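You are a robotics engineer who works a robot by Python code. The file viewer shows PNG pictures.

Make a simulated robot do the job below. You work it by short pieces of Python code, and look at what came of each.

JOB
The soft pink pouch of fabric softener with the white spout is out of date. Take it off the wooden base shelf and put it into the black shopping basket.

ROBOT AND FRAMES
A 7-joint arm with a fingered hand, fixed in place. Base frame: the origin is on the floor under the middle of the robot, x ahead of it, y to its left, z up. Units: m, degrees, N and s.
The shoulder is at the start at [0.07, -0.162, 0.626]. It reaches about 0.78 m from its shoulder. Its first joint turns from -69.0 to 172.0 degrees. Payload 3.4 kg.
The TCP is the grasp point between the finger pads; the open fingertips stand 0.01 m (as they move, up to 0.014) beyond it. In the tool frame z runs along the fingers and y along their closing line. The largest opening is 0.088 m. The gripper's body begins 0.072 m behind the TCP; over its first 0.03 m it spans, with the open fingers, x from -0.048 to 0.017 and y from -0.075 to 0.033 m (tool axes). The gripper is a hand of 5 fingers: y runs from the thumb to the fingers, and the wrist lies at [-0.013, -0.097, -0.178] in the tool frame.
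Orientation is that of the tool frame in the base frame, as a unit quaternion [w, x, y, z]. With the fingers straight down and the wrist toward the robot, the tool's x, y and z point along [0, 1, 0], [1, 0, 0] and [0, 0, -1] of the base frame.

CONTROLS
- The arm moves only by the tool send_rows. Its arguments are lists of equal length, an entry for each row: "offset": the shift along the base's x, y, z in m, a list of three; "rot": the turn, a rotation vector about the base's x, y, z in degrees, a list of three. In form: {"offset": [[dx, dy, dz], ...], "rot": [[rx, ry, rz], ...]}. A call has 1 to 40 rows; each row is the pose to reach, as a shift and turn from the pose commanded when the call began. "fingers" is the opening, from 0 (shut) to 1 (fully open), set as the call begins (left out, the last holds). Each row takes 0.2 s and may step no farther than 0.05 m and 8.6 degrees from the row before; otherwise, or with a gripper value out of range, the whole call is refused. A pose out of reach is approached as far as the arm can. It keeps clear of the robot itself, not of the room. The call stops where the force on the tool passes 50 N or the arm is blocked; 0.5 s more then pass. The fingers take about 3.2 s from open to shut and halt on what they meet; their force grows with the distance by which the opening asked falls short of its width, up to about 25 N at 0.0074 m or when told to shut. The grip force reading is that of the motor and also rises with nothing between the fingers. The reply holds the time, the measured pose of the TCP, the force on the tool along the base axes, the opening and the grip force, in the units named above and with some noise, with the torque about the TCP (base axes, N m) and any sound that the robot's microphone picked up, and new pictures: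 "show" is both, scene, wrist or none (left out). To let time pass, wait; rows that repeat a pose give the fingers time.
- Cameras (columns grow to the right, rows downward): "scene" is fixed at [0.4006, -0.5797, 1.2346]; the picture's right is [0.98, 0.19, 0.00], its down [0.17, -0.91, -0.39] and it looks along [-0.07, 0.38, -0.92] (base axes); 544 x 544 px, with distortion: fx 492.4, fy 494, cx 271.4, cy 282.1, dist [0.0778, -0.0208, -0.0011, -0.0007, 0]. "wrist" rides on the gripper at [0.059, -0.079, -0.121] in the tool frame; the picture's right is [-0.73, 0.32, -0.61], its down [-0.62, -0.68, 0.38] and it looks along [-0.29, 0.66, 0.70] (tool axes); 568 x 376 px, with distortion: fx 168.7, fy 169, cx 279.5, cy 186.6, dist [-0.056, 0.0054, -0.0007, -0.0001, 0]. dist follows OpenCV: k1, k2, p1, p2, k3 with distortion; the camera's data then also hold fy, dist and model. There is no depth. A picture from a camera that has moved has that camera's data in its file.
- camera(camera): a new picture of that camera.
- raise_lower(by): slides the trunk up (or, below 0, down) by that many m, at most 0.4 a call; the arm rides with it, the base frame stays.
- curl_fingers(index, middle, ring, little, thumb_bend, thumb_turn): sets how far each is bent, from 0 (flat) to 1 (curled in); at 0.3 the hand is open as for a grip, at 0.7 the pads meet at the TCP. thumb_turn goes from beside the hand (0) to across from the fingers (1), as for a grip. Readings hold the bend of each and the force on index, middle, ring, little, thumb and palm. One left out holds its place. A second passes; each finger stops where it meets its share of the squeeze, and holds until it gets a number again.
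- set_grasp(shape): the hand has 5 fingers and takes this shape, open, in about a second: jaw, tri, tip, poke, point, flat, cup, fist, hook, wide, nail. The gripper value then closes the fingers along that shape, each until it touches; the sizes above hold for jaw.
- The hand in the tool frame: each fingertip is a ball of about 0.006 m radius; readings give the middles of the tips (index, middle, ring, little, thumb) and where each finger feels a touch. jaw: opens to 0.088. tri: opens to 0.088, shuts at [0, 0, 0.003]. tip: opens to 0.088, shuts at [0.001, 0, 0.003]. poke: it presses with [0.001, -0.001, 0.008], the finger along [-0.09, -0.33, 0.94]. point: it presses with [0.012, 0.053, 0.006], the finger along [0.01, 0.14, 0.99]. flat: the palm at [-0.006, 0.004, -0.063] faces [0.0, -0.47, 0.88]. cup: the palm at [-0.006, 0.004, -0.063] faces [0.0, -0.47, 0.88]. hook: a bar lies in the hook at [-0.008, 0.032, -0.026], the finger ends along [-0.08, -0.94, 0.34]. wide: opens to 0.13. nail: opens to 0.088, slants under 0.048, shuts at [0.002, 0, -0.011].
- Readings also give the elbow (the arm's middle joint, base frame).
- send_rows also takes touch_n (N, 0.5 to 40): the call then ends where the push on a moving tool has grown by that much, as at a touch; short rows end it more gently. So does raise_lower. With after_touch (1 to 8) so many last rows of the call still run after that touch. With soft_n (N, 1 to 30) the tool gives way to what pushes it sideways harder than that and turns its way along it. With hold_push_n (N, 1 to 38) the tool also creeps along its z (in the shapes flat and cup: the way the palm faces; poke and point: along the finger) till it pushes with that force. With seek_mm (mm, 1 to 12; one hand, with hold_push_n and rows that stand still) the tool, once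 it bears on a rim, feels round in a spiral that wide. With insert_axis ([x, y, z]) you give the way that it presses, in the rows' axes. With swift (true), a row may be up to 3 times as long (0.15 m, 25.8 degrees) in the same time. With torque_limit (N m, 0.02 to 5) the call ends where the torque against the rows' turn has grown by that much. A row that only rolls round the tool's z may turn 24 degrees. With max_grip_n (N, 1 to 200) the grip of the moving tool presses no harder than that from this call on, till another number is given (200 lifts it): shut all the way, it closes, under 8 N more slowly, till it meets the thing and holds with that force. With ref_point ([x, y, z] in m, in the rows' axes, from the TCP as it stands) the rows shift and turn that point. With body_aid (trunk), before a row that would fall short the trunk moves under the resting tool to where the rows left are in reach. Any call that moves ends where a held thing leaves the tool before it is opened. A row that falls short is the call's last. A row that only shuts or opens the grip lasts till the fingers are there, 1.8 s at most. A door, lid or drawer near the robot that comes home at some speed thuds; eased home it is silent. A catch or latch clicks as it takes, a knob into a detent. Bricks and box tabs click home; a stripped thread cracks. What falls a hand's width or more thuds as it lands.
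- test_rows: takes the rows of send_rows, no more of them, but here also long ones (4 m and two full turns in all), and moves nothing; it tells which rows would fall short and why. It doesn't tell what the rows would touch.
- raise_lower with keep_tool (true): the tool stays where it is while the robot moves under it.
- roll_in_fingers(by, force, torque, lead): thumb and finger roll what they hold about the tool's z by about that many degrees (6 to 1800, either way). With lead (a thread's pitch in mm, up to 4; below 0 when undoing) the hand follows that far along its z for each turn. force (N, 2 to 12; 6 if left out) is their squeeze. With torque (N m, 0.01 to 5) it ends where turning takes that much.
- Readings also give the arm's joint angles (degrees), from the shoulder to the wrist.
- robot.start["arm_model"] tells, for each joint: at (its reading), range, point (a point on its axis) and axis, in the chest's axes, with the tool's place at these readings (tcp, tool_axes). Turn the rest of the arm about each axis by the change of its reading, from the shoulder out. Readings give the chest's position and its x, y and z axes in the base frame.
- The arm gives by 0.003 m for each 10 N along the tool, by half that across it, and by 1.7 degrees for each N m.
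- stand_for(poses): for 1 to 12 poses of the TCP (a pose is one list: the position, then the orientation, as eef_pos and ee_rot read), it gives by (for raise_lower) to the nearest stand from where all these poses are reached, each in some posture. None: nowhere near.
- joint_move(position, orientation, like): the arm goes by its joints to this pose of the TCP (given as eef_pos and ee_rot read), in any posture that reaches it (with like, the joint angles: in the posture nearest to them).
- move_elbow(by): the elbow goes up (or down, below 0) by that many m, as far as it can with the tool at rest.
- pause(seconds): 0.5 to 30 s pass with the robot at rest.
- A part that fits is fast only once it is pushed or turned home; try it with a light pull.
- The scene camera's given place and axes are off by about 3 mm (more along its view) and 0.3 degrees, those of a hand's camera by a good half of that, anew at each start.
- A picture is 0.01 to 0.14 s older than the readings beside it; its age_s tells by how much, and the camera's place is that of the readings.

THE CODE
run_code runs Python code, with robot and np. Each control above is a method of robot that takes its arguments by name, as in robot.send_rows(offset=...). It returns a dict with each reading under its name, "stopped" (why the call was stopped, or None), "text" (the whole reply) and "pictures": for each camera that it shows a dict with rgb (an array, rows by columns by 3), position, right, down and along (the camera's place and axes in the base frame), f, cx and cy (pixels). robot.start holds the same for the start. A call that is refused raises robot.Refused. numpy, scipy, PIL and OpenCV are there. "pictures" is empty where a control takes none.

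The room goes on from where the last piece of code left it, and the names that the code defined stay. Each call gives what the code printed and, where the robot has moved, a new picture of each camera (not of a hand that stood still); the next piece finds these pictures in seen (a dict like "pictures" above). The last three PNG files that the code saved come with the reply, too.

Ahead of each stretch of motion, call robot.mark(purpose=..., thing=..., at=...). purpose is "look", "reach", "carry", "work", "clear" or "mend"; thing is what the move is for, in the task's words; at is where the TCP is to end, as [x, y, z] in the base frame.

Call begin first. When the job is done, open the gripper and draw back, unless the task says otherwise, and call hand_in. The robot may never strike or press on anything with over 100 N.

Request:
begin()

```text
The code runs in /workdir/runs/start0.
t: 0.0
eef_pos: [0.4521, 0.0656, 0.5883]
ee_rot: [0.0, 0.707, 0.707, 0.0]
force: [0.1, -0.1, 0.8]
wrist_torque: [-0.01, 0.02, -0.02]
width: 0.0876
grip_force: 0.1
shape: jaw
bend: [0.3, 0.3, 0.3, 0.3, 0.3, 0.97]
finger forces: [0.0, 0.0, 0.1, 0.0, 0.1, 0.0]
fingertips: [[0.0051, 0.0491, 0.0016], [-0.009, 0.0499, 0.0026], [-0.0231, 0.0499, -0.0001], [-0.0362, 0.0478, -0.0152], [0.0001, -0.0499, 0.0006]]
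joint angles: [125.1, 13.2, -99.9, 108.0, -95.0, 80.8, -84.6]
elbow: [0.3248, -0.2034, 0.8004]
trunk travel left (down, up): [-0.112, 0.828]
chest position: [0.0002, -0.0009, 0.6259]
chest axes: [[1.0, 0.0, -0.0008], [0.0, 1.0, 0.0008], [0.0008, -0.0008, 1.0]]
at 0 s; pictures: scene, wrist
```

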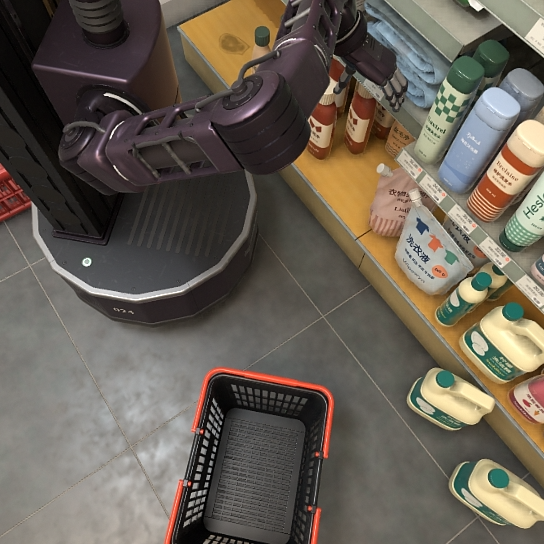

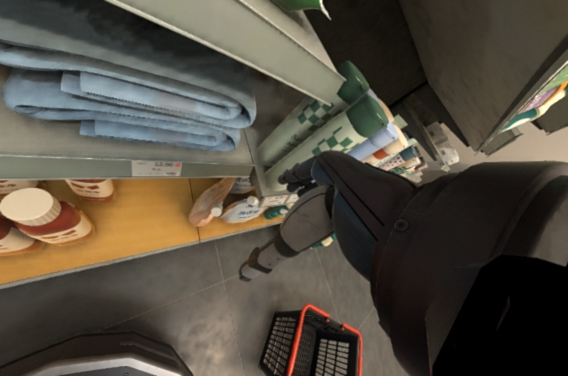

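```python
import cv2
from PIL import Image
s=robot.start
print(s.keys())
for k,v in s.items():
    if k not in('pictures','text'): print(k,v)
for c,p in s['pictures'].items():
    print(c,{k:(v if k!='rgb' else v.shape) for k,v in p.items()})
def crop(p,box,scale,name):
    im=Image.fromarray(np.asarray(p['rgb']).astype(np.uint8)).crop(box)
    im=im.resize((im.width*scale,im.height*scale),Image.BICUBIC); im.save(name)
P0=s['pictures']
crop(P0['scene'],(330,110,510,330),5,'a.png')
crop(P0['wrist'],(150,130,330,280),6,'b.png')
crop(P0['scene'],(0,0,544,544),2,'c.png')
```

```text
dict_keys(['stopped', 'text', 't', 'eef_pos', 'ee_rot', 'force', 'wrist_torque', 'width', 'grip_force', 'shape', 'bend', 'finger forces', 'fingertips', 'joint angles', 'elbow', 'trunk travel left (down, up)', 'chest position', 'chest axes', 'pictures', 'arm_model'])
stopped None
t 0.0
eef_pos [0.4521, 0.0656, 0.5883]
ee_rot [0.0, 0.707, 0.707, 0.0]
force [0.1, -0.1, 0.8]
wrist_torque [-0.01, 0.02, -0.02]
width 0.0876
grip_force 0.1
shape jaw
bend [0.3, 0.3, 0.3, 0.3, 0.3, 0.97]
finger forces [0.0, 0.0, 0.1, 0.0, 0.1, 0.0]
fingertips [[0.0051, 0.0491, 0.0016], [-0.009, 0.0499, 0.0026], [-0.0231, 0.0499, -0.0001], [-0.0362, 0.0478, -0.0152], [0.0001, -0.0499, 0.0006]]
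joint angles [125.1, 13.2, -99.9, 108.0, -95.0, 80.8, -84.6]
elbow [0.3248, -0.2034, 0.8004]
trunk travel left (down, up) [-0.112, 0.828]
chest position [0.0002, -0.0009, 0.6259]
chest axes [[1.0, 0.0, -0.0008], [0.0, 1.0, 0.0008], [0.0008, -0.0008, 1.0]]
arm_model {'at': [125.07, 13.24, -99.89, 108.03, -95.03, 80.78, -84.65], 'range': [[-66.0, 170.0], [-23.0, 147.0], [-147.0, 147.0], [2.0, 144.0], [-164.0, 164.0], [-81.0, 81.0], [-172.0, 172.0]], 'point': [[0.0695, -0.0946, 0.0001], [0.0695, -0.1611, 0.0002], [0.1433, -0.1823, 0.0521], [0.3236, -0.2044, 0.1729], [0.3496, -0.1201, 0.1726], [0.3537, 0.0544, 0.1399], [0.3868, 0.0543, 0.096]], 'axis': [[0.0, -1.0, 0.0008], [0.5752, -0.0007, -0.818], [0.7962, -0.2286, 0.5601], [-0.5345, 0.1678, 0.8283], [0.0229, 0.9826, -0.1843], [-0.7947, -0.0939, -0.5997], [0.6025, -0.0008, -0.7982]], 'slides': [False, False, False, False, False, False, False], 'tcp': [0.4507, 0.0668, -0.0379], 'tool_axes': [[0.0, 1.0, -0.001], [1.0, 0.0, 0.0008], [0.0008, -0.001, -1.0]]}
scene {'position': array([ 0.4006, -0.5797,  1.2346]), 'right': array([0.9827, 0.1854, 0.    ]), 'down': array([ 0.1709, -0.9059, -0.3874]), 'along': array([-0.0718,  0.3807, -0.9219]), 'f': 492.4, 'cx': 271.4, 'cy': 282.1, 'fy': 494.0, 'dist': array([ 0.0778, -0.0208, -0.0011, -0.0007,  0.    ]), 'model': 'radial', 'age_s': 0.028, 'rgb': (544, 544, 3)}
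wrist {'position': array([0.3722, 0.1244, 0.7092]), 'right': array([ 0.3244, -0.7269,  0.6053]), 'down': array([-0.681 , -0.6236, -0.3838]), 'along': array([ 0.6565, -0.2877, -0.6973]), 'f': 168.7, 'cx': 279.5, 'cy': 186.6, 'fy': 169.0, 'dist': array([-0.056 ,  0.0054, -0.0007, -0.0001,  0.    ]), 'model': 'radial', 'age_s': 0.022, 'rgb': (376, 568, 3)}
at 0 s; pictures: a.png, b.png, c.png
```

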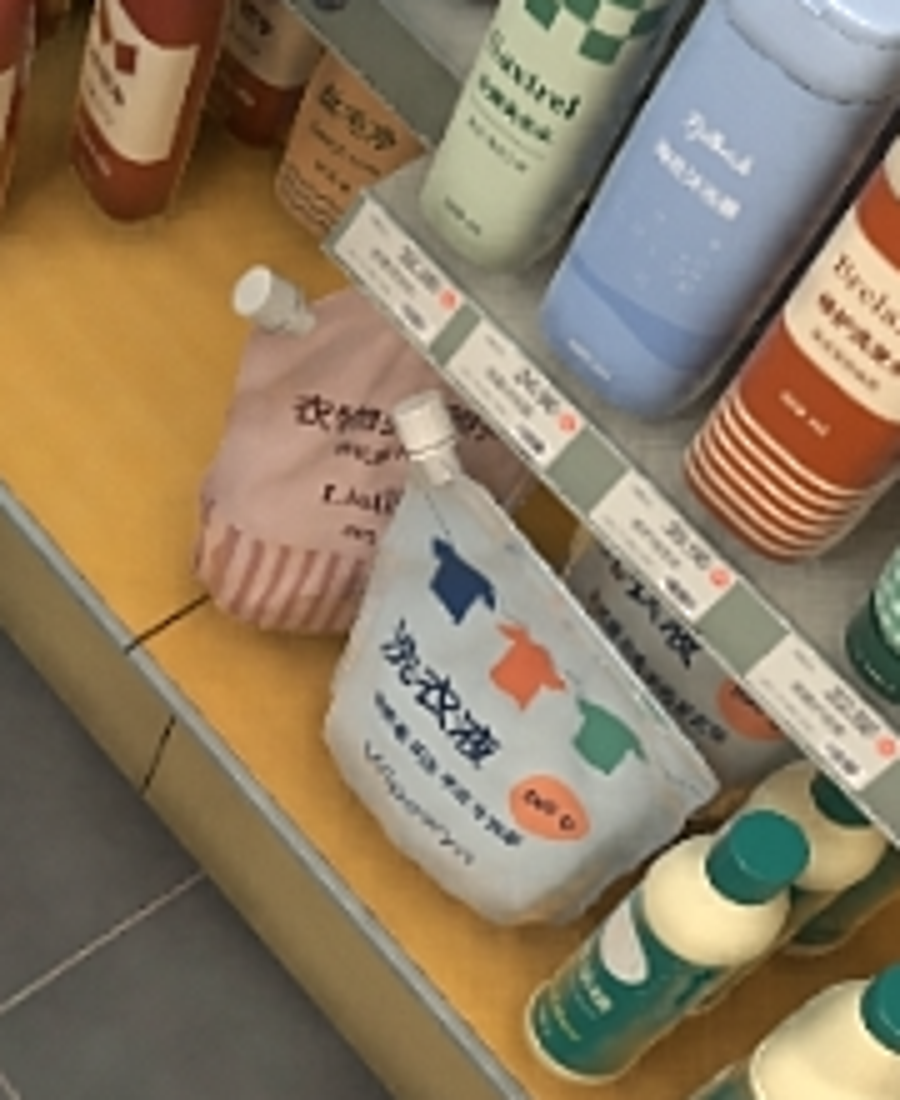

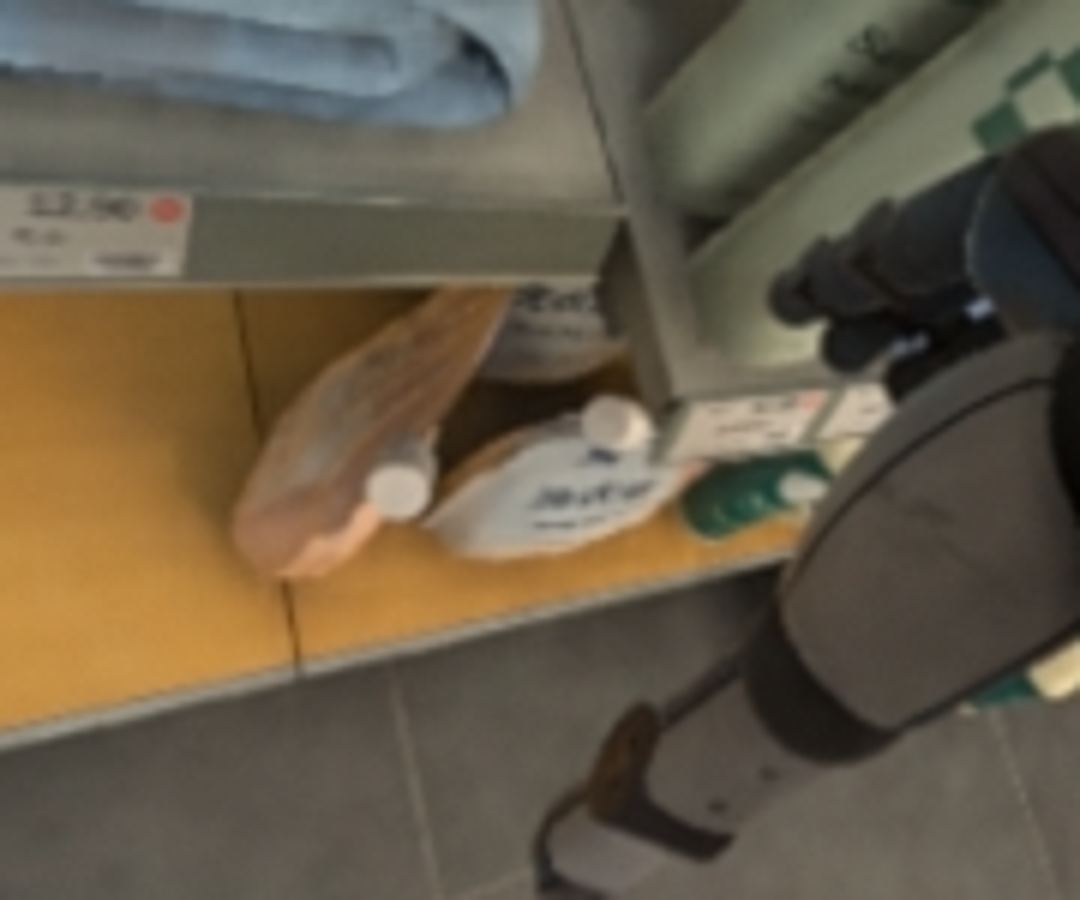

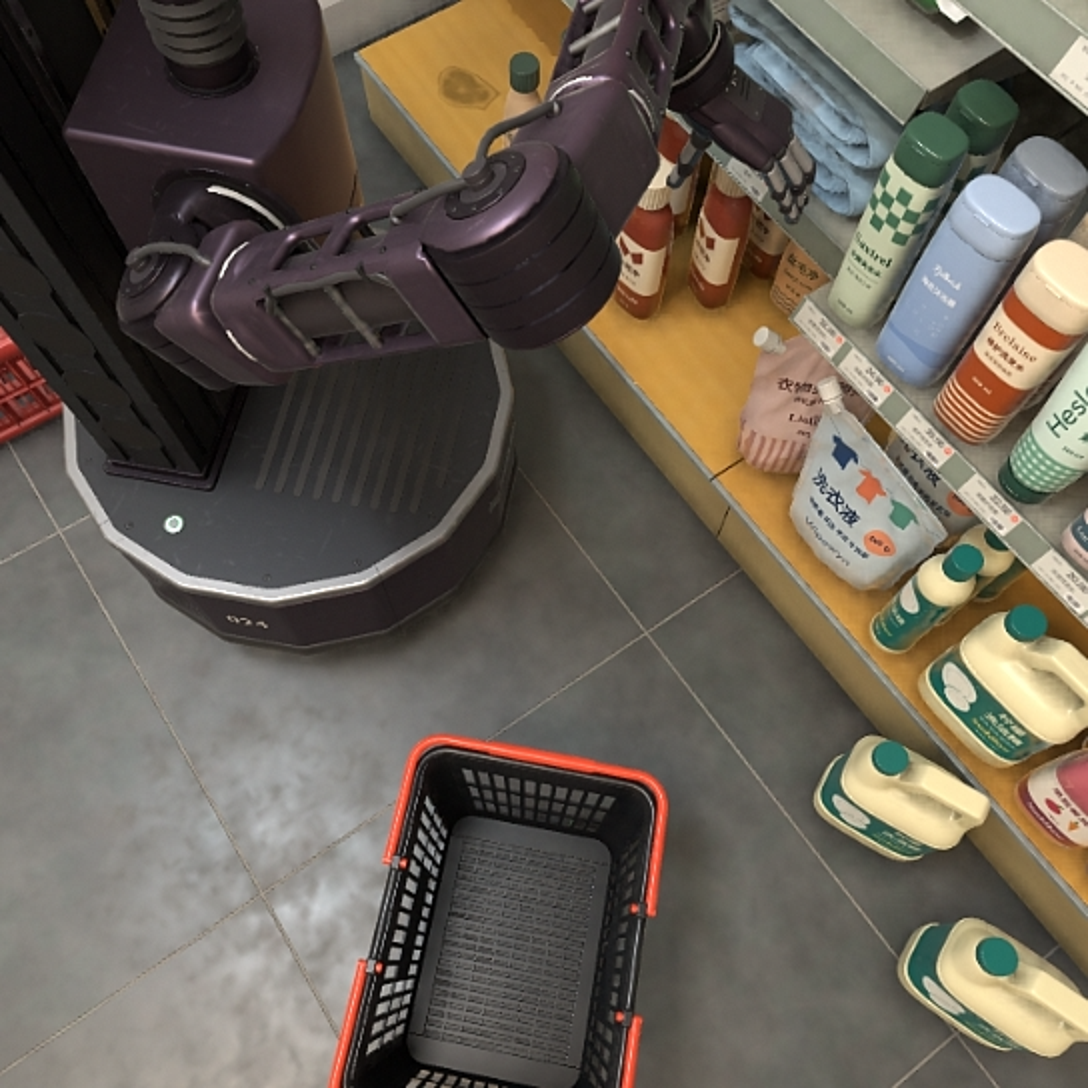

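```python
from scipy.spatial.transform import Rotation as Rot
np.set_printoptions(precision=4,suppress=True)
def Kd(p): return np.array([[p['f'],0,p['cx']],[0,p['fy'],p['cy']],[0,0,1]]),np.array(p['dist'])
def Rc(p): return np.stack([p['right'],p['down'],p['along']],1)
def ray(p,uv):
    K,d=Kd(p)
    n=cv2.undistortPointsIter(np.array([[uv]],float),K,d,None,None,(3,100,1e-9))[0,0] if hasattr(cv2,'undistortPointsIter') else cv2.undistortPoints(np.array([[uv]],float),K,d)[0,0]
    v=Rc(p)@np.array([n[0],n[1],1]); return np.array(p['position']),v/np.linalg.norm(v)
def proj(p,X):
    K,d=Kd(p); X=np.atleast_2d(X).astype(float)
    c=(X-p['position'])@Rc(p)
    return cv2.projectPoints(c,np.zeros(3),np.zeros(3),K,d)[0][:,0]
def tri(*obs):
    A=np.zeros((3,3));b=np.zeros(3);rs=[]
    for p,uv in obs:
        o,v=ray(p,uv);M=np.eye(3)-np.outer(v,v);A+=M;b+=M@o;rs.append((o,M))
    X=np.linalg.solve(A,b);return X,[round(float(np.linalg.norm(M@(X-o))),4) for o,M in rs]
def onz(p,uv,z):
    o,v=ray(p,uv);return o+v*(z-o[2])/v[2]
S,W=P0['scene'],P0['wrist']
a=lambda x,y:(330+x/5-.5,110+y/5-.5)
b=lambda x,y:(150+x/6-.5,130+y/6-.5)
for n,u,v in [('pink cap',(255,290),(398,490)),('seam',(130,648),(297,670)),('up corner top',(365,195),(680,400)),('up corner bot',(325,247),(660,460)),('white cap',(418,405),(610,422)),('white far corner',(718,785),(700,465))]:
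    print(n,tri((S,a(*u)),(W,b(*v))))
print('seam floor',onz(S,a(143,793),0))
```

```text
pink cap (array([0.5178, 0.086 , 0.3604]), [0.0076, 0.0076])
seam (array([0.5117, 0.0474, 0.1051]), [0.0087, 0.0087])
up corner top (array([0.538 , 0.0478, 0.4774]), [0.0075, 0.0075])
up corner bot (array([0.5298, 0.0378, 0.4575]), [0.0083, 0.0083])
white cap (array([0.5875, 0.0349, 0.3708]), [0.0077, 0.0077])
white far corner (array([ 0.7319, -0.0579,  0.229 ]), [0.0234, 0.0234])
seam floor [0.5308 0.0151 0.    ]
at 0 s; pictures: none, as the robot has not moved
```

```python
from PIL import ImageDraw
def Rq(q): return Rot.from_quat([q[1],q[2],q[3],q[0]])
def tipsW(r): return np.array(r['eef_pos'])+Rq(r['ee_rot']).apply(np.array(r['fingertips']))
def over(p,box,scale,name,pts=(),lines=()):
    im=Image.fromarray(np.asarray(p['rgb']).astype(np.uint8)).crop(box)
    im=im.resize((im.width*scale,im.height*scale),Image.BICUBIC); d=ImageDraw.Draw(im)
    T=lambda X:[((u+.5-box[0])*scale,(v+.5-box[1])*scale) for u,v in proj(p,X)]
    if len(pts):
        for x,y in T(np.array(pts)): d.ellipse((x-4,y-4,x+4,y+4),outline=(255,0,0),width=2)
    for L in lines: d.line(T(np.array(L)),fill=(0,255,255),width=1)
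    im.save(name)
over(S,(320,30,430,130),9,'a.png',tipsW(s))
over(W,(210,140,340,300),6,'b.png',tipsW(s))
for n,u,v in [('pink cap',(255,290),(398,490)),('seam',(130,648),(297,670)),('up corner top',(365,195),(680,400))]:
    X,_=tri((S,a(*u)),(W,b(*v)))
    print(n,proj(S,X)-a(*u),proj(W,X)-b(*v))
```

```text
pink cap [[ 3.5633 -1.2477]] [[-1.2404  3.4753]]
seam [[ 3.4243 -0.4465]] [[-1.2022  2.6189]]
up corner top [[ 3.8535 -2.0627]] [[-1.09    4.1826]]
at 0 s; pictures: a.png, b.png
```

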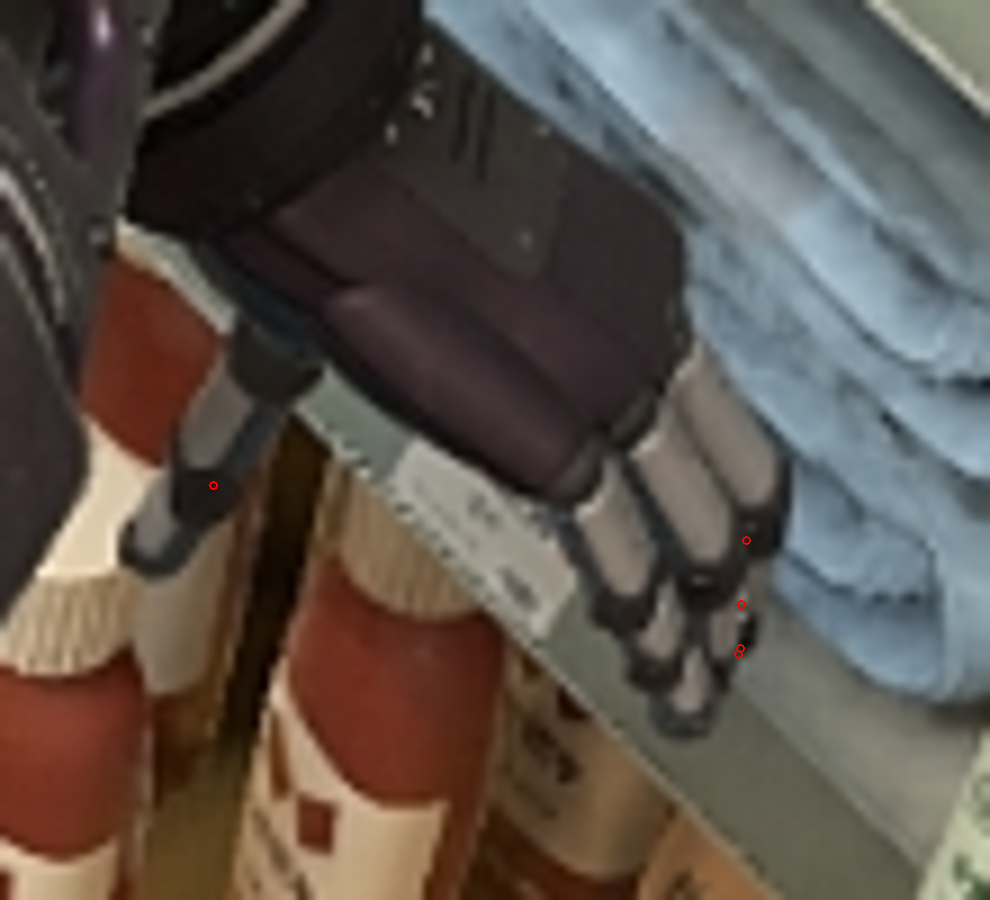

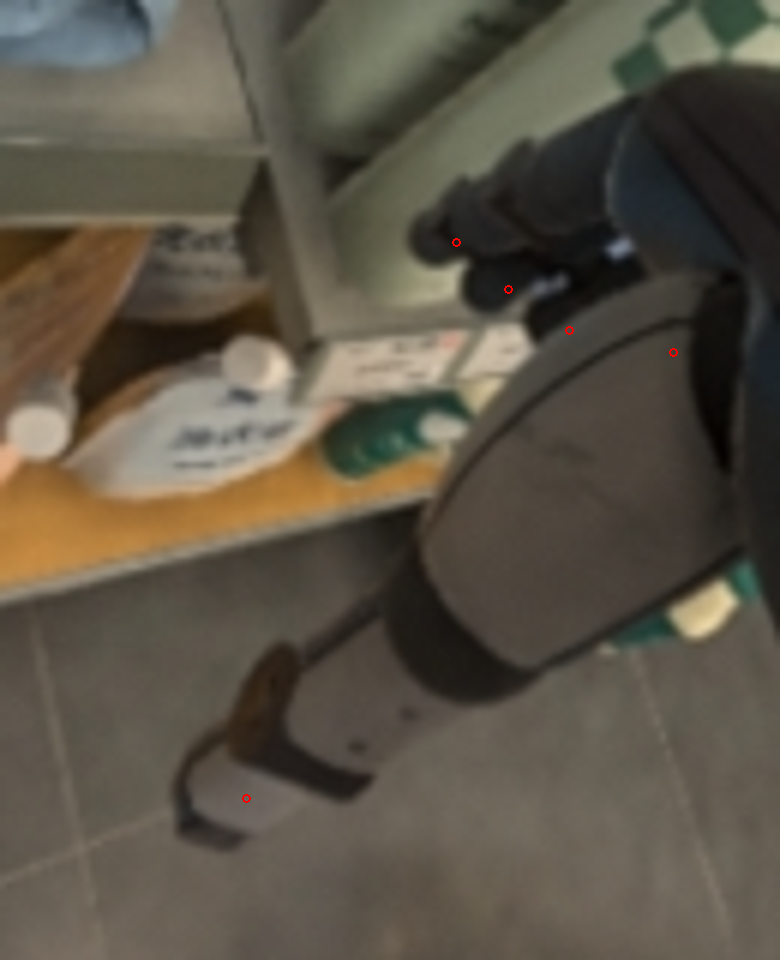

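```python
def avg(cam,n=6):
    ps=[robot.camera(camera=cam)['pictures'][cam] for _ in range(n)]
    p=dict(ps[0]);p['rgb']=np.mean([q['rgb'].astype(float) for q in ps],0)
    for k in('position','right','down','along'): p[k]=np.mean([q[k] for q in ps],0)
    return p
S0=avg('scene');W0=avg('wrist')
print(W0['position'],W0['along'],S0['position'])
def crop(p,box,scale,name,gamma=1.0,grid=10):
    arr=(255*(np.asarray(p['rgb'])/255.)**gamma).astype(np.uint8)
    im=Image.fromarray(arr).crop(box)
    im=im.resize((im.width*scale,im.height*scale),Image.LANCZOS)
    im.save(name)
crop(W0,(0,0,568,376),2,'a.png',0.7)
crop(W0,(180,240,380,376),6,'b.png',0.6)
crop(S0,(140,290,380,544),4,'c.png',0.8)
```

```text
[0.3722 0.1244 0.7092] [ 0.6565 -0.2877 -0.6973] [ 0.4006 -0.5797  1.2346]
at 0 s; pictures: a.png, b.png, c.png
```

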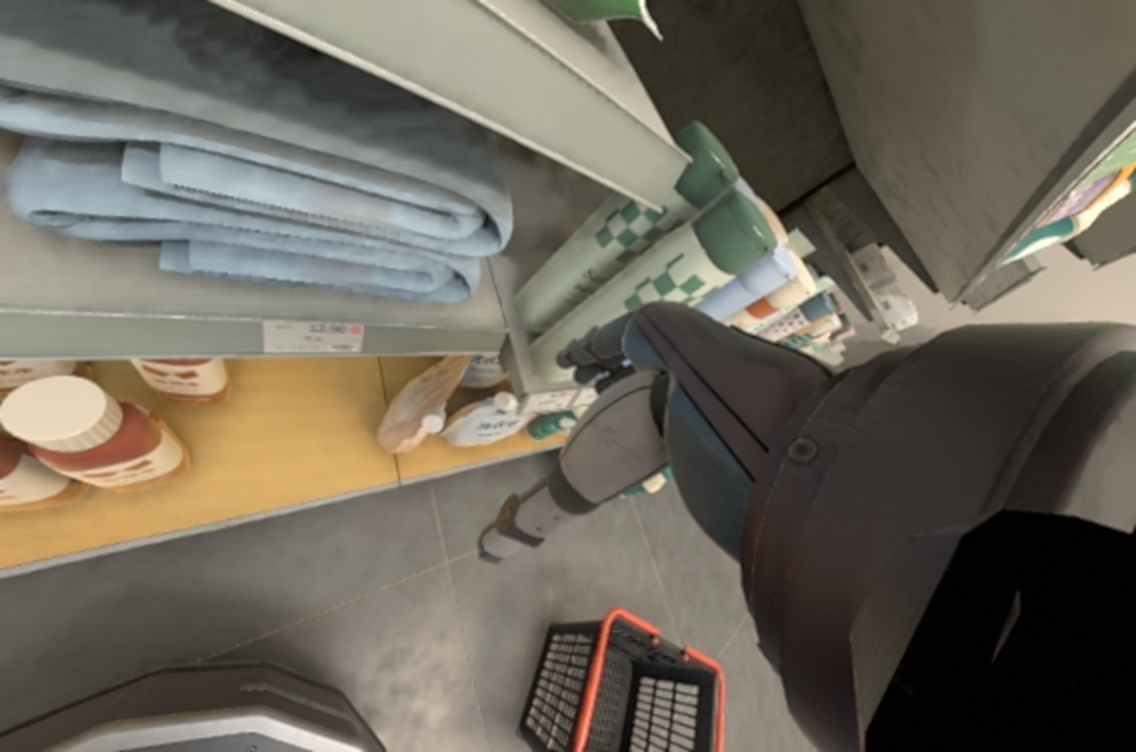

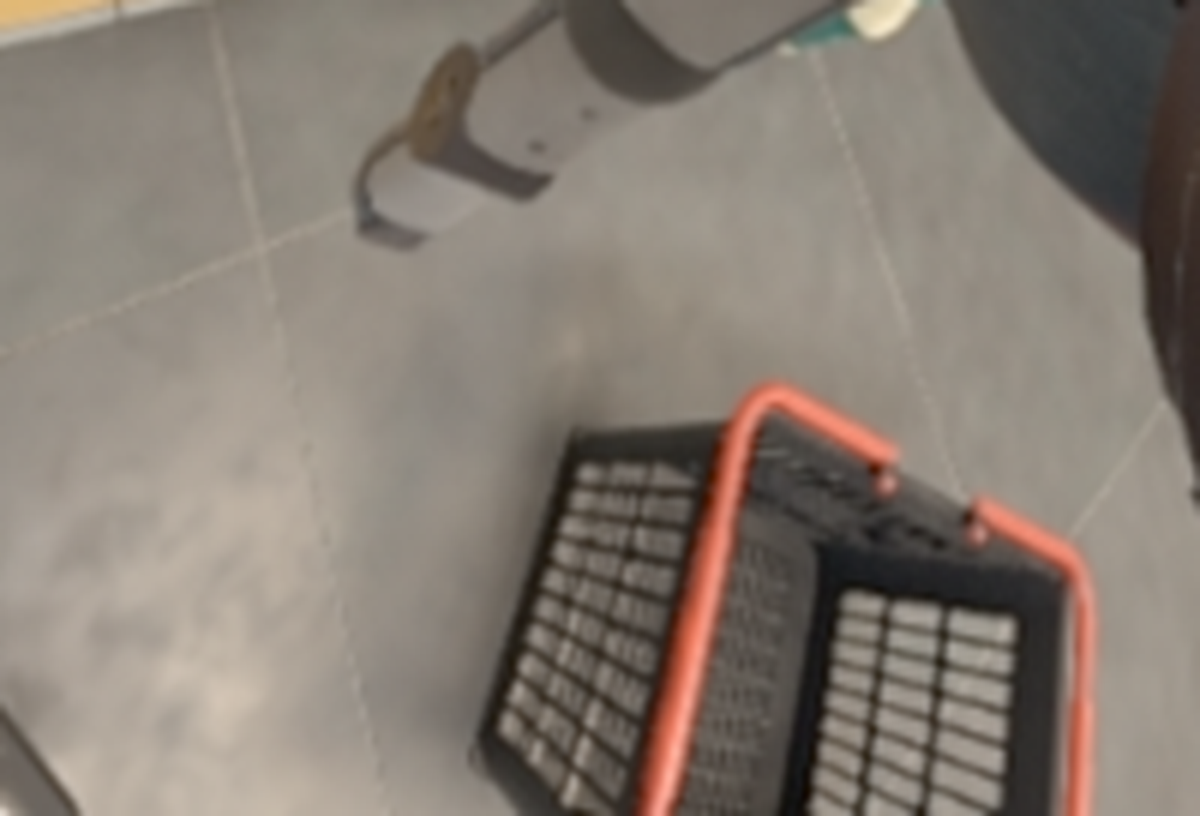

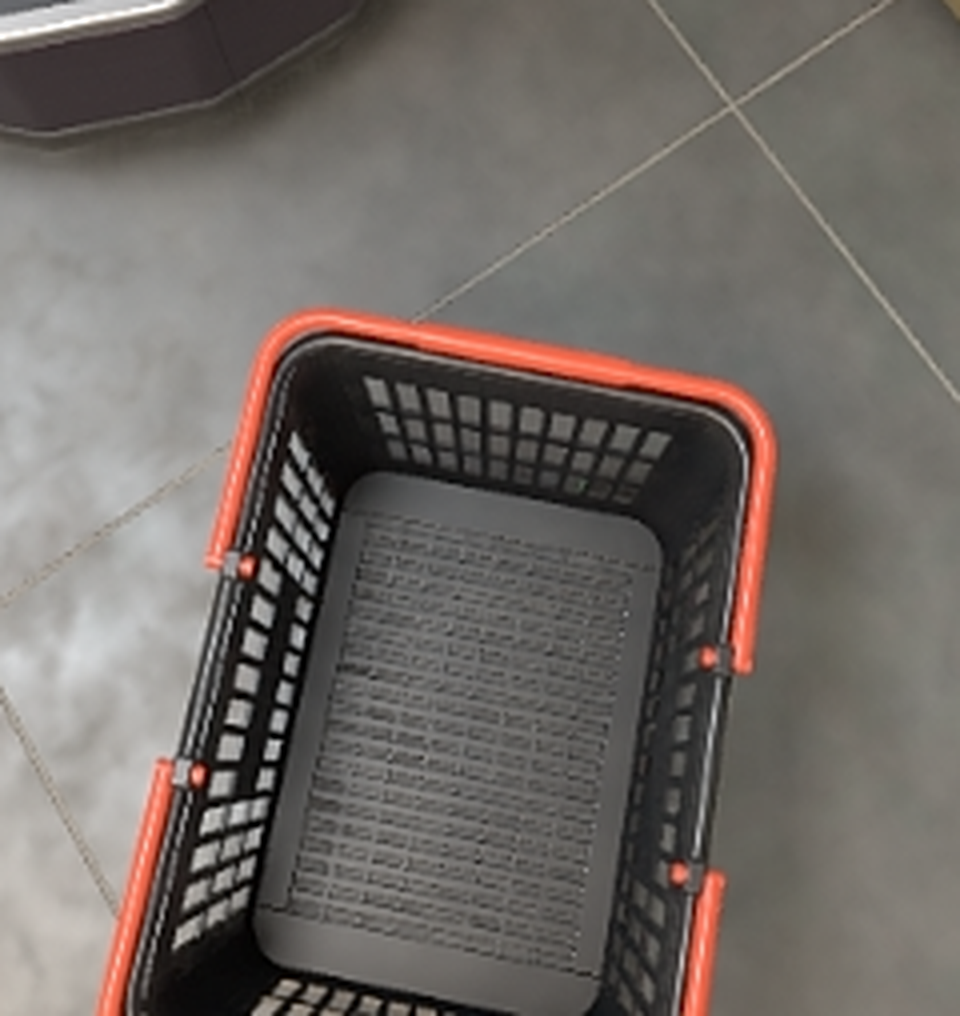

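```python
from scipy.optimize import least_squares
c4=lambda x,y:(140+x/4-.5,290+y/4-.5)
b6=lambda x,y:(180+x/6-.5,240+y/6-.5)
fs=lambda x,y:(320+x/9-.5,30+y/9-.5)
fw=lambda x,y:(210+x/6-.5,140+y/6-.5)
pairs={'tile':(c4(733,104),b6(262,248)),'riv1':(c4(708,657),b6(885,484)),'riv2':(c4(680,873),b6(978,535)),
'cap':(a(252,288),b(398,490)),'seam':(a(132,646),b(297,668)),'uct':(a(365,195),b(680,400)),'ucb':(a(325,247),b(660,460)),'wcap':(a(418,403),b(610,422)),'dot':(a(447,297),b(808,402))}
def corr(p,d):
    q=dict(p);R=Rc(p)@Rot.from_rotvec(d[:3]).as_matrix()
    q['right'],q['down'],q['along']=R.T;q['position']=p['position']+Rc(p)@d[3:6];return q
T=tipsW(s)
names=list(pairs)
def res(x):
    s_,w_=corr(S0,x[:6]),corr(W0,x[6:12]);X=x[12:].reshape(-1,3);r=[]
    for i,n in enumerate(names):
        r+=list((proj(s_,X[i])[0]-pairs[n][0])/.6)+list((proj(w_,X[i])[0]-pairs[n][1])/.6)
    r.append(X[0,2]/.001)
    r+=list((proj(s_,T[4])[0]-fs(150,545))/1)+list((proj(s_,T[2])[0]-fs(685,708))/1)
    r+=list((proj(w_,T[0])[0]-fw(436,238))/1)+list((proj(w_,T[1])[0]-fw(490,286))/1)+list((proj(w_,T[4])[0]-fw(222,800))/2)
    r+=list(x[:3]/np.radians(.4))+list(x[3:6]/.004)+list(x[6:9]/np.radians(.25))+list(x[9:12]/.002)
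    return np.array(r)
x0=np.r_[np.zeros(12),np.concatenate([tri((S0,pairs[n][0]),(W0,pairs[n][1]))[0] for n in names])]
f=least_squares(res,x0);dS,dW=f.x[:6],f.x[6:12]
print(np.degrees(dS[:3]),dS[3:],np.degrees(dW[:3]),dW[3:]);print(f.fun.round(1))
for n,X in zip(names,f.x[12:].reshape(-1,3)):print(n,X)
Sc,Wc=corr(S0,dS),corr(W0,dW)
```

```text
[0.2935 0.6027 0.015 ] [ 0.0013 -0.0033 -0.0024] [-0.0879 -0.0452  0.0548] [ 0.0031  0.0004 -0.0002]
[ 0.2  0.4 -0.7 -0.   0.1  0.  -0.   0.1 -0.1 -0.   0.1 -0.2  0.2 -0.1
 -0.1  0.2  0.1 -0.  -0.1  0.1  0.  -0.  -0.   0.   0.8 -0.3 -0.2  0.8
 -0.3  0.1  0.1 -0.3 -0.3  0.1  0.1 -0.4  0.2  0.5 -0.7 -1.3  0.1  0.8
  0.1  0.5 -0.1  0.1 -0.6  0.7  1.5  0.   0.3 -0.8 -0.6 -0.4 -0.2  0.2
  1.5  0.2 -0.1]
tile [ 0.4694 -0.1262  0.0002]
riv1 [ 0.4853 -0.4873  0.2085]
riv2 [ 0.4854 -0.5833  0.2094]
cap [0.5202 0.0869 0.3738]
seam [0.5164 0.0495 0.1243]
uct [0.5416 0.0493 0.4857]
ucb [0.5333 0.0395 0.4663]
wcap [0.5907 0.0369 0.3811]
dot [0.5749 0.0107 0.4836]
at 0 s; pictures: none, as the robot has not moved
```

```python
zs=0.124
e1=onz(Sc,a(0,482),zs);e2=onz(Sc,a(530,1097),zs)
print(e1,e2); u=(e2-e1);u/=np.linalg.norm(u);n=np.array([-u[1],u[0],0]);print(u,n,np.degrees(np.arctan2(n[1],n[0])))
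print('wrist edge',onz(Wc,(0,284.5),zs),onz(Wc,b(780,548),zs))
t1=onz(Sc,c4(733,104),0);t2=onz(Sc,(131,445.5),0);print('tile dir',t1-t2,np.degrees(np.arctan2(*(t1-t2)[1::-1])))
crop(S0,(355,145,455,250),10,'a.png',0.8)
crop(W0,(180,165,275,235),12,'b.png',0.8)
crop(S0,(280,0,544,200),4,'c.png',0.8)
```

```text
[0.4368 0.1333 0.124 ] [ 0.7273 -0.1543  0.124 ]
[ 0.7107 -0.7035  0.    ] [0.7035 0.7107 0.    ] 45.28812568851301
wrist edge [0.2535 0.3135 0.124 ] [ 0.7635 -0.1915  0.124 ]
tile dir [0.4015 0.4035 0.    ] 45.14197126014038
at 0 s; pictures: a.png, b.png, c.png
```

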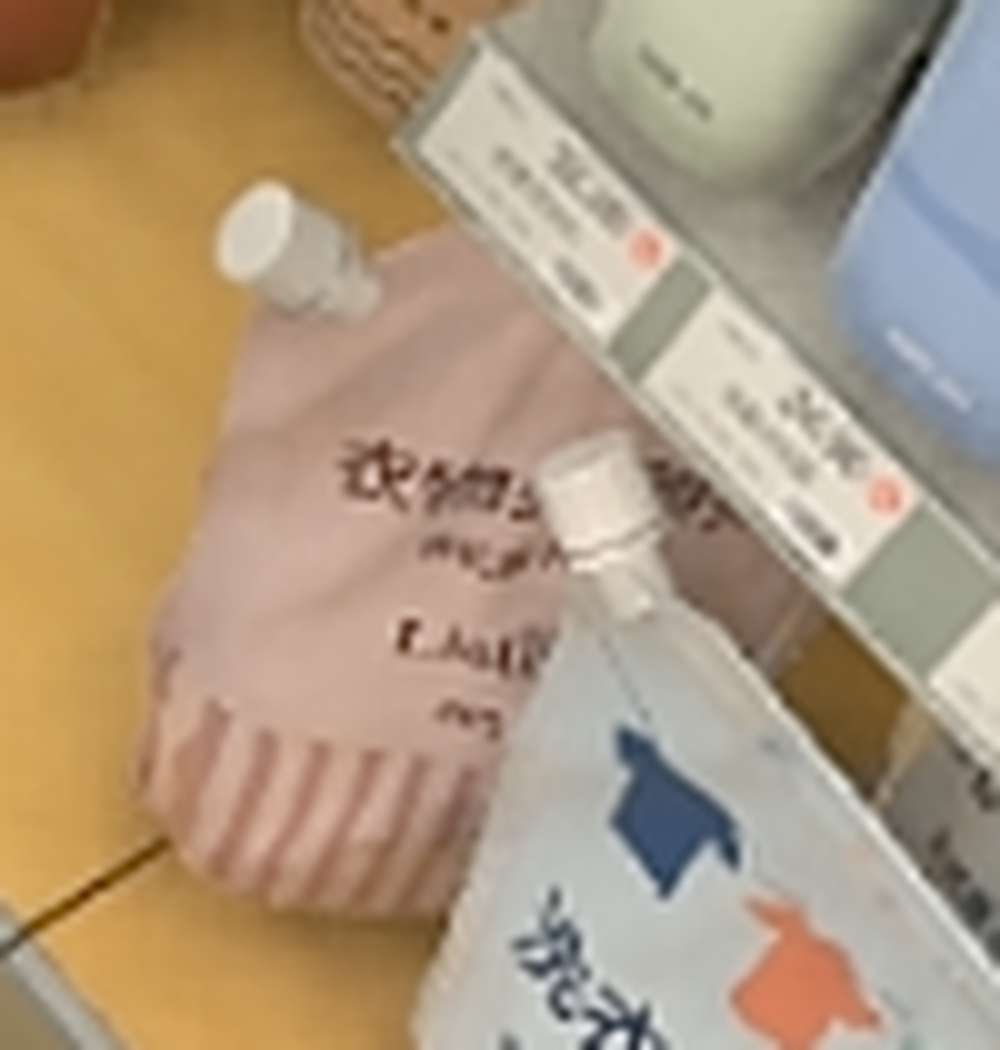

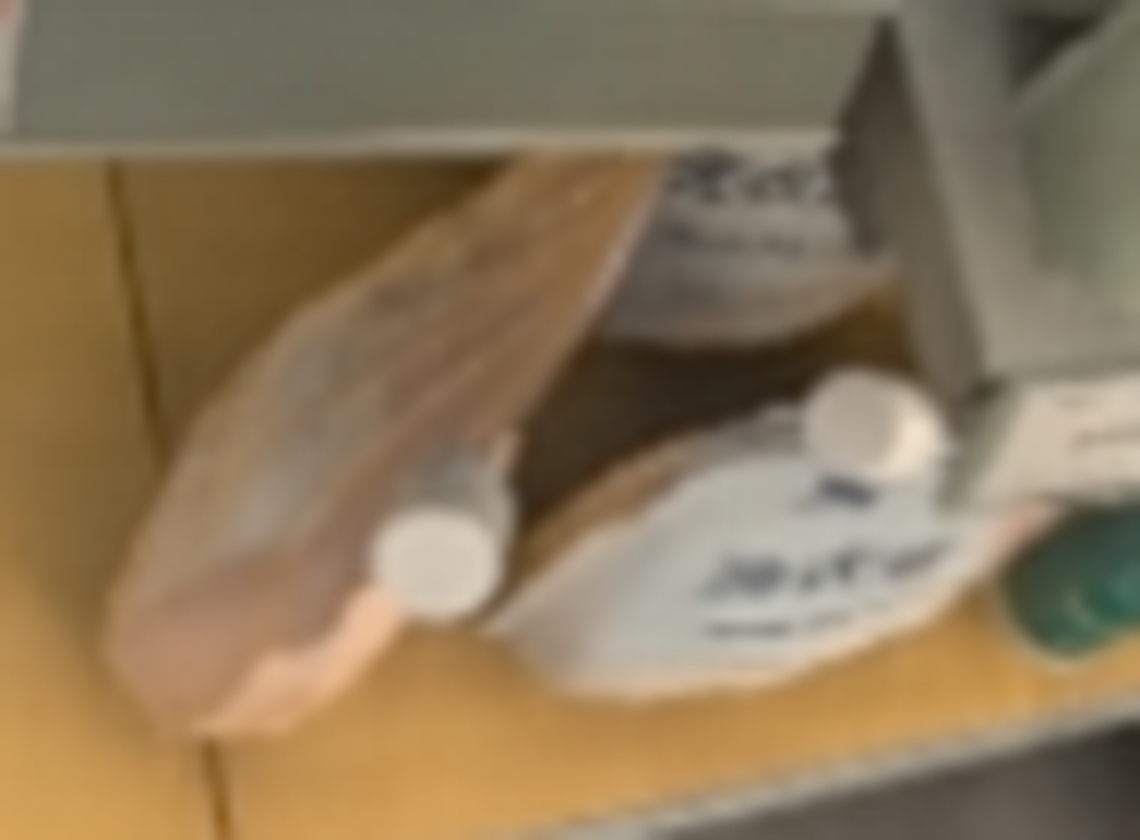

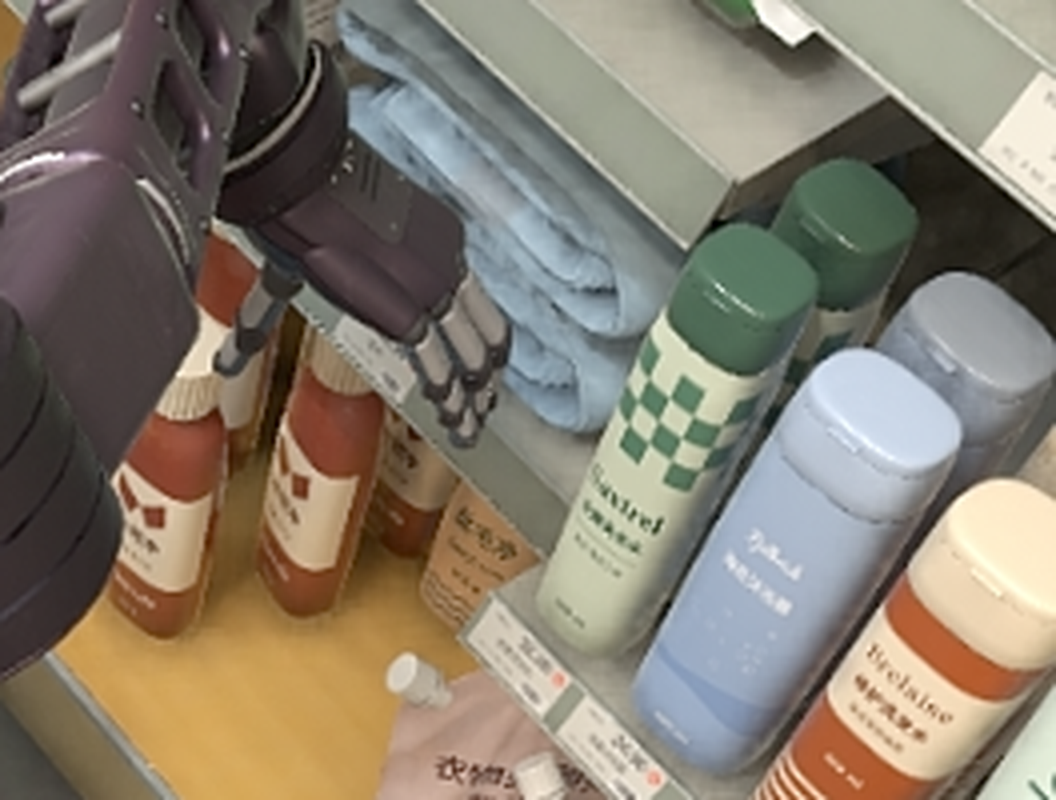

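```python
O=np.array([0.5164,0.0495,0]);U=u.copy();N=n.copy()
sh=lambda X:np.array([(X-O)@U,(X-O)@N,X[2]])
ws=lambda a_,b_,z:O+U*a_+N*b_+np.array([0,0,z])
s10=lambda x,y:(355+x/10-.5,145+y/10-.5)
w12=lambda x,y:(180+x/12-.5,165+y/12-.5)
s4=lambda x,y:(280+x/4-.5,y/4-.5)
w2=lambda x,y:(x/2-.5,y/2-.5)
def epi(name,suv,zs_):
    print(name)
    for z in zs_:
        X=onz(Sc,suv,z);q=(proj(Wc,X)[0]+.5-np.array([180,165]))*12;print('   ',X,sh(X),q.round())
epi('spout base',s10(365,297),[.33,.34,.35,.36])
epi('chamfer low',s10(250,315),[.31,.32,.33,.34,.35])
epi('chamfer up',s10(450,225),[.34,.35,.36,.37,.38])
epi('side seam',s10(190,560),[.18,.2,.22,.24])
epi('bottom left',s10(140,780),[.125,.14,.16])
epi('bottom front',s10(350,915),[.125,.14])
epi('far seam',s10(800,620),[.15,.2,.25,.3])
epi('white left',s10(415,1000),[.15,.18,.2,.22,.25])
epi('white left top',s10(565,590),[.3,.32,.34,.36])
for nm,su,wu in [('3rd shelf corner top',s4(733,183),w2(688,158)),('3rd bot',s4(688,250),w2(660,210)),('red cap',s4(180,340),w2(55,405)),('label dot',s4(405,378),w2(356,330)),('green top',s4(755,275),w2(750,225))]:
    X,e=tri((Sc,su),(Wc,wu));print(nm,X,sh(X),e)
for nm,su in [('red1 base',s4(160,635)),('red2 base',s4(305,615)),('orange',s4(425,600))]:
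    X=onz(Sc,su,zs);print(nm,X,sh(X))
print('basket')
for q in [(300,345),(745,430),(245,567),(198,773),(130,1000),(690,1010)]: print(onz(Sc,c4(*q),.215))
for q in [(350,470),(665,525),(250,960),(600,1016)]: print(onz(Sc,c4(*q),.005))
```

```text
spout base
    [0.5518 0.1061 0.33  ] [-0.0147  0.0651  0.33  ] [370. 440.]
    [0.5502 0.0986 0.34  ] [-0.0106  0.0586  0.34  ] [414. 453.]
    [0.5485 0.0911 0.35  ] [-0.0064  0.0521  0.35  ] [459. 467.]
    [0.5468 0.0835 0.36  ] [-0.0023  0.0456  0.36  ] [507. 481.]
chamfer low
    [0.5303 0.1118 0.31  ] [-0.0339  0.0541  0.31  ] [249. 537.]
    [0.5289 0.1044 0.32  ] [-0.0297  0.0478  0.32  ] [292. 551.]
    [0.5275 0.0969 0.33  ] [-0.0255  0.0416  0.33  ] [335. 565.]
    [0.5262 0.0895 0.34  ] [-0.0212  0.0353  0.34  ] [381. 579.]
    [0.5248 0.0821 0.35  ] [-0.017  0.029  0.35 ] [428. 594.]
chamfer up
    [0.5666 0.1205 0.34  ] [-0.0143  0.0858  0.34  ] [368. 322.]
    [0.5647 0.1128 0.35  ] [-0.0102  0.0789  0.35  ] [413. 335.]
    [0.5629 0.105  0.36  ] [-0.006   0.0721  0.36  ] [459. 348.]
    [0.561  0.0972 0.37  ] [-0.0018  0.0653  0.37  ] [507. 362.]
    [0.5592 0.0894 0.38  ] [0.0023 0.0585 0.38  ] [557. 376.]
side seam
    [0.5411 0.1331 0.18  ] [-0.0413  0.0768  0.18  ] [ 60. 605.]
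    [0.5384 0.1197 0.2   ] [-0.0337  0.0654  0.2   ] [119. 625.]
    [0.5358 0.1062 0.22  ] [-0.0261  0.054   0.22  ] [181. 646.]
    [0.5331 0.0928 0.24  ] [-0.0186  0.0426  0.24  ] [247. 668.]
bottom left
    [0.5426 0.1019 0.125 ] [-0.0182  0.0556  0.125 ] [126. 723.]
    [0.5407 0.0927 0.14  ] [-0.0131  0.0478  0.14  ] [165. 737.]
    [0.5382 0.0805 0.16  ] [-0.0063  0.0373  0.16  ] [218. 755.]
bottom front
    [0.5994 0.0724 0.125 ] [0.0428 0.0746 0.125 ] [344. 618.]
    [0.5967 0.0636 0.14  ] [0.0471 0.0665 0.14  ] [381. 630.]
far seam
    [0.6992 0.1633 0.15  ] [0.0499 0.2095 0.15  ] [312. 152.]
    [0.6856 0.1293 0.2   ] [0.0641 0.1757 0.2   ] [437. 186.]
    [0.6719 0.0952 0.25  ] [0.0783 0.1419 0.25  ] [579. 224.]
    [0.6582 0.0612 0.3   ] [0.0925 0.1081 0.3   ] [741. 268.]
white left
    [0.6128 0.037  0.15  ] [0.0773 0.059  0.15  ] [502. 630.]
    [0.607  0.0201 0.18  ] [0.0851 0.0428 0.18  ] [580. 655.]
    [0.6031 0.0088 0.2   ] [0.0903 0.0321 0.2   ] [635. 672.]
    [ 0.5992 -0.0025  0.22  ] [0.0955 0.0213 0.22  ] [693. 690.]
    [ 0.5934 -0.0195  0.25  ] [0.1032 0.0052 0.25  ] [786. 719.]
white left top
    [0.6072 0.0597 0.3   ] [0.0573 0.0711 0.3   ] [641. 425.]
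    [0.6028 0.0461 0.32  ] [0.0638 0.0584 0.32  ] [718. 447.]
    [0.5984 0.0325 0.34  ] [0.0702 0.0456 0.34  ] [799. 471.]
    [0.594 0.019 0.36 ] [0.0766 0.0329 0.36  ] [885. 495.]
3rd shelf corner top [0.5783 0.095  0.6763] [0.012  0.0759 0.6763] [0.0003, 0.0003]
3rd bot [0.5704 0.086  0.6522] [0.0127 0.064  0.6522] [0.0005, 0.0005]
red cap [0.3764 0.2927 0.3676] [-0.2706  0.0744  0.3676] [0.0031, 0.0031]
label dot [0.4911 0.1747 0.4842] [-0.106   0.0712  0.4842] [0.0029, 0.0029]
green top [0.5862 0.0442 0.6803] [0.0533 0.0453 0.6803] [0.0019, 0.0019]
red1 base [0.389  0.2775 0.124 ] [-0.2509  0.0724  0.124 ]
red2 base [0.4845 0.312  0.124 ] [-0.2073  0.1641  0.124 ]
orange [0.5641 0.3391 0.124 ] [-0.1699  0.2394  0.124 ]
basket
[ 0.2541 -0.3763  0.215 ]
[ 0.4879 -0.377   0.215 ]
[ 0.2525 -0.4882  0.215 ]
[ 0.2532 -0.5823  0.215 ]
[ 0.2468 -0.678   0.215 ]
[ 0.4977 -0.6369  0.215 ]
[ 0.2713 -0.4037  0.005 ]
[ 0.4656 -0.4006  0.005 ]
[ 0.2748 -0.6689  0.005 ]
[ 0.4694 -0.6609  0.005 ]
at 0 s; pictures: none, as the robot has not moved
```

```python
for z in (.355,.368):
    print([onz(Wc,w12(*q),z) for q in [(515,430),(600,300),(665,160)]])
def Rtool(yaw,pitch,roll=0):
    y_,p_=np.radians([yaw,pitch])
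    z=np.array([np.cos(y_)*np.cos(p_),np.sin(y_)*np.cos(p_),-np.sin(p_)]);y=np.array([-np.sin(y_),np.cos(y_),0]);x=np.cross(y,z)
    return Rot.from_rotvec(np.radians(roll)*np.array([np.cos(y_),np.sin(y_),0]))*Rot.from_matrix(np.stack([x,y,z],1))
def quat(R): q=R.as_quat();return [q[3],q[0],q[1],q[2]]
def rows(p0,R0,ps,Rs):
    return dict(offset=[(np.array(p)-p0).round(5).tolist() for p in ps],rot=[np.degrees((R*R0.inv()).as_rotvec()).round(3).tolist() for R in Rs])
def ease(n,acc=.25):
    t=(np.arange(n)+.5)/n;v=np.minimum(1,np.minimum(t,1-t)/acc);return np.cumsum(v)/v.sum()
def bez(P,t):
    P=[np.array(p,float) for p in P]
    while len(P)>1:P=[P[i]*(1-t)+P[i+1]*t for i in range(len(P)-1)]
    return P[0]
def slerp(R0,R1,t): return Rot.from_rotvec((R1*R0.inv()).as_rotvec()*t)*R0
AM=s['arm_model']
def fk(q,chest=np.array(s['chest position'])):
    R=np.eye(3);t=np.zeros(3);pts=[]
    for i in range(7):
        p=np.array(AM['point'][i]);ax=np.array(AM['axis'][i]);pts.append(R@p+t+chest)
        Ri=Rot.from_rotvec(ax/np.linalg.norm(ax)*np.radians(q[i]-AM['at'][i])).as_matrix()
        t=t+R@(p-Ri@p);R=R@Ri
    return R@np.array(AM['tcp'])+t+chest,Rot.from_matrix(R@np.array(AM['tool_axes']).T),np.array(pts)
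def ik(p,R,q0):
    lo,hi=np.array(AM['range']).T
    def r(q):
        pp,RR,_=fk(q);return np.r_[(pp-p)*1000,np.degrees((RR*R.inv()).as_rotvec())*5,(q-q0)*.02]
    f=least_squares(r,np.clip(q0,lo+.01,hi-.01),bounds=(lo,hi));return f.x,np.abs(f.fun[:6]).max()
p0=np.array(s['eef_pos']);R0=Rq(s['ee_rot'])
Rg=Rtool(10,33);ppre=np.array([0.470,0.076,0.385])
print(np.degrees((Rg*R0.inv()).magnitude()))
ts=ease(20,.2)
ps=[bez([p0,[0.42,0.05,0.52],[0.41,0.06,0.42],ppre],t) for t in ts];Rs=[slerp(R0,Rg,t) for t in ts]
rw=rows(p0,R0,ps,Rs)
print(robot.test_rows(**rw)['text'])
q=np.array(s['joint angles'])
HP=np.array([[0.005,0.062,0.005],[-0.048,0.06,-0.02],[0,-0.057,0.005],[0.059,-0.079,-0.121],[-0.048,0.033,-0.1],[0.02,0.033,-0.1],[-0.013,-0.097,-0.178]])
for p,R in list(zip(ps,Rs)):
    q,e=ik(p,R,q);print(q.round(0),round(e,2),fk(q)[2][3].round(2),'n:',np.array([sh(x)[1] for x in p+R.apply(HP)]).round(3))
```

```text
[array([0.5588, 0.0873, 0.355 ]), array([0.5928, 0.0889, 0.355 ]), array([0.6295, 0.0954, 0.355 ])]
[array([0.552 , 0.0886, 0.368 ]), array([0.5847, 0.0901, 0.368 ]), array([0.6201, 0.0964, 0.368 ])]
111.21031181305892
would fall short: row 13, 14, 15, 16, 17, 18, 19, 20 (row 13: joint 5 at its end (1 is at the shoulder); short by 0.006 m and 3.0 degrees; another posture of the arm reaches the last pose; with body_aid the robot looks for a place from which the rows are in reach)
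fingertips at the last pose, as now bent (base frame): [[0.46, 0.125, 0.379], [0.468, 0.127, 0.391], [0.473, 0.128, 0.404], [0.467, 0.125, 0.424], [0.479, 0.028, 0.384]]
[ 125.   13. -100.  108.  -96.   80.  -85.] 0.0 [ 0.32 -0.21  0.8 ] n: [ 0.013 -0.026 -0.075 -0.05  -0.045  0.003 -0.113]
[ 125.   14. -101.  110.  -97.   80.  -85.] 0.0 [ 0.32 -0.21  0.8 ] n: [ 0.012 -0.025 -0.079 -0.056 -0.045  0.001 -0.118]
[ 125.   14. -101.  114. -101.   79.  -86.] 0.0 [ 0.32 -0.21  0.8 ] n: [ 0.011 -0.024 -0.085 -0.066 -0.046 -0.003 -0.126]
[ 124.   14. -103.  118. -105.   78.  -86.] 0.0 [ 0.33 -0.21  0.79] n: [ 0.009 -0.022 -0.092 -0.08  -0.047 -0.009 -0.137]
[ 124.   14. -105.  122. -111.   76.  -87.] 0.0 [ 0.33 -0.21  0.79] n: [ 0.008 -0.02  -0.099 -0.096 -0.048 -0.015 -0.149]
[ 123.   14. -107.  126. -118.   76.  -88.] 0.0 [ 0.33 -0.21  0.78] n: [ 0.007 -0.018 -0.104 -0.111 -0.049 -0.022 -0.16 ]
[ 121.   14. -109.  129. -124.   75.  -89.] 0.0 [ 0.34 -0.21  0.78] n: [ 0.006 -0.015 -0.108 -0.125 -0.049 -0.029 -0.17 ]
[ 120.   14. -112.  132. -132.   74.  -90.] 0.0 [ 0.34 -0.21  0.77] n: [ 0.005 -0.012 -0.111 -0.138 -0.05  -0.035 -0.18 ]
[ 119.   13. -115.  134. -139.   74.  -91.] 0.0 [ 0.34 -0.21  0.76] n: [ 0.005 -0.009 -0.111 -0.15  -0.05  -0.042 -0.188]
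[ 117.   13. -119.  135. -147.   73.  -93.] 0.0 [ 0.35 -0.21  0.75] n: [ 0.005 -0.005 -0.111 -0.16  -0.051 -0.048 -0.194]
[ 115.   12. -123.  136. -154.   73.  -96.] 0.0 [ 0.35 -0.2   0.74] n: [ 0.005 -0.002 -0.108 -0.169 -0.051 -0.054 -0.2  ]
[ 114.   12. -126.  136. -162.   71.  -99.] 0.0 [ 0.36 -0.2   0.73] n: [ 0.006  0.002 -0.104 -0.176 -0.051 -0.059 -0.203]
[  86.   24. -103.  135. -164.   76. -136.] 4.03 [ 0.36 -0.26  0.6 ] n: [ 0.007  0.006 -0.098 -0.18  -0.051 -0.064 -0.205]
[  59.   27.  -76.  133. -164.   75. -170.] 9.16 [ 0.32 -0.28  0.48] n: [ 0.009  0.01  -0.09  -0.183 -0.05  -0.068 -0.205]
[  63.   29.  -82.  131. -164.   66. -172.] 10.91 [ 0.32 -0.29  0.5 ] n: [ 0.012  0.014 -0.081 -0.183 -0.049 -0.071 -0.204]
[  70.   31.  -90.  128. -164.   58. -172.] 13.62 [ 0.33 -0.3   0.53] n: [ 0.015  0.018 -0.07  -0.181 -0.047 -0.073 -0.2  ]
[  76.   31.  -97.  125. -164.   50. -172.] 16.58 [ 0.34 -0.3   0.55] n: [ 0.018  0.023 -0.059 -0.177 -0.045 -0.073 -0.195]
[  80.   30. -102.  123. -164.   45. -172.] 18.94 [ 0.34 -0.29  0.57] n: [ 0.021  0.026 -0.051 -0.173 -0.044 -0.073 -0.19 ]
[  82.   30. -105.  121. -164.   42. -172.] 20.43 [ 0.35 -0.29  0.58] n: [ 0.023  0.028 -0.045 -0.17  -0.042 -0.072 -0.187]
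[  83.   30. -106.  121. -164.   41. -172.] 20.94 [ 0.35 -0.29  0.59] n: [ 0.023  0.028 -0.043 -0.169 -0.042 -0.072 -0.186]
at 0 s; pictures: scene, wrist
```

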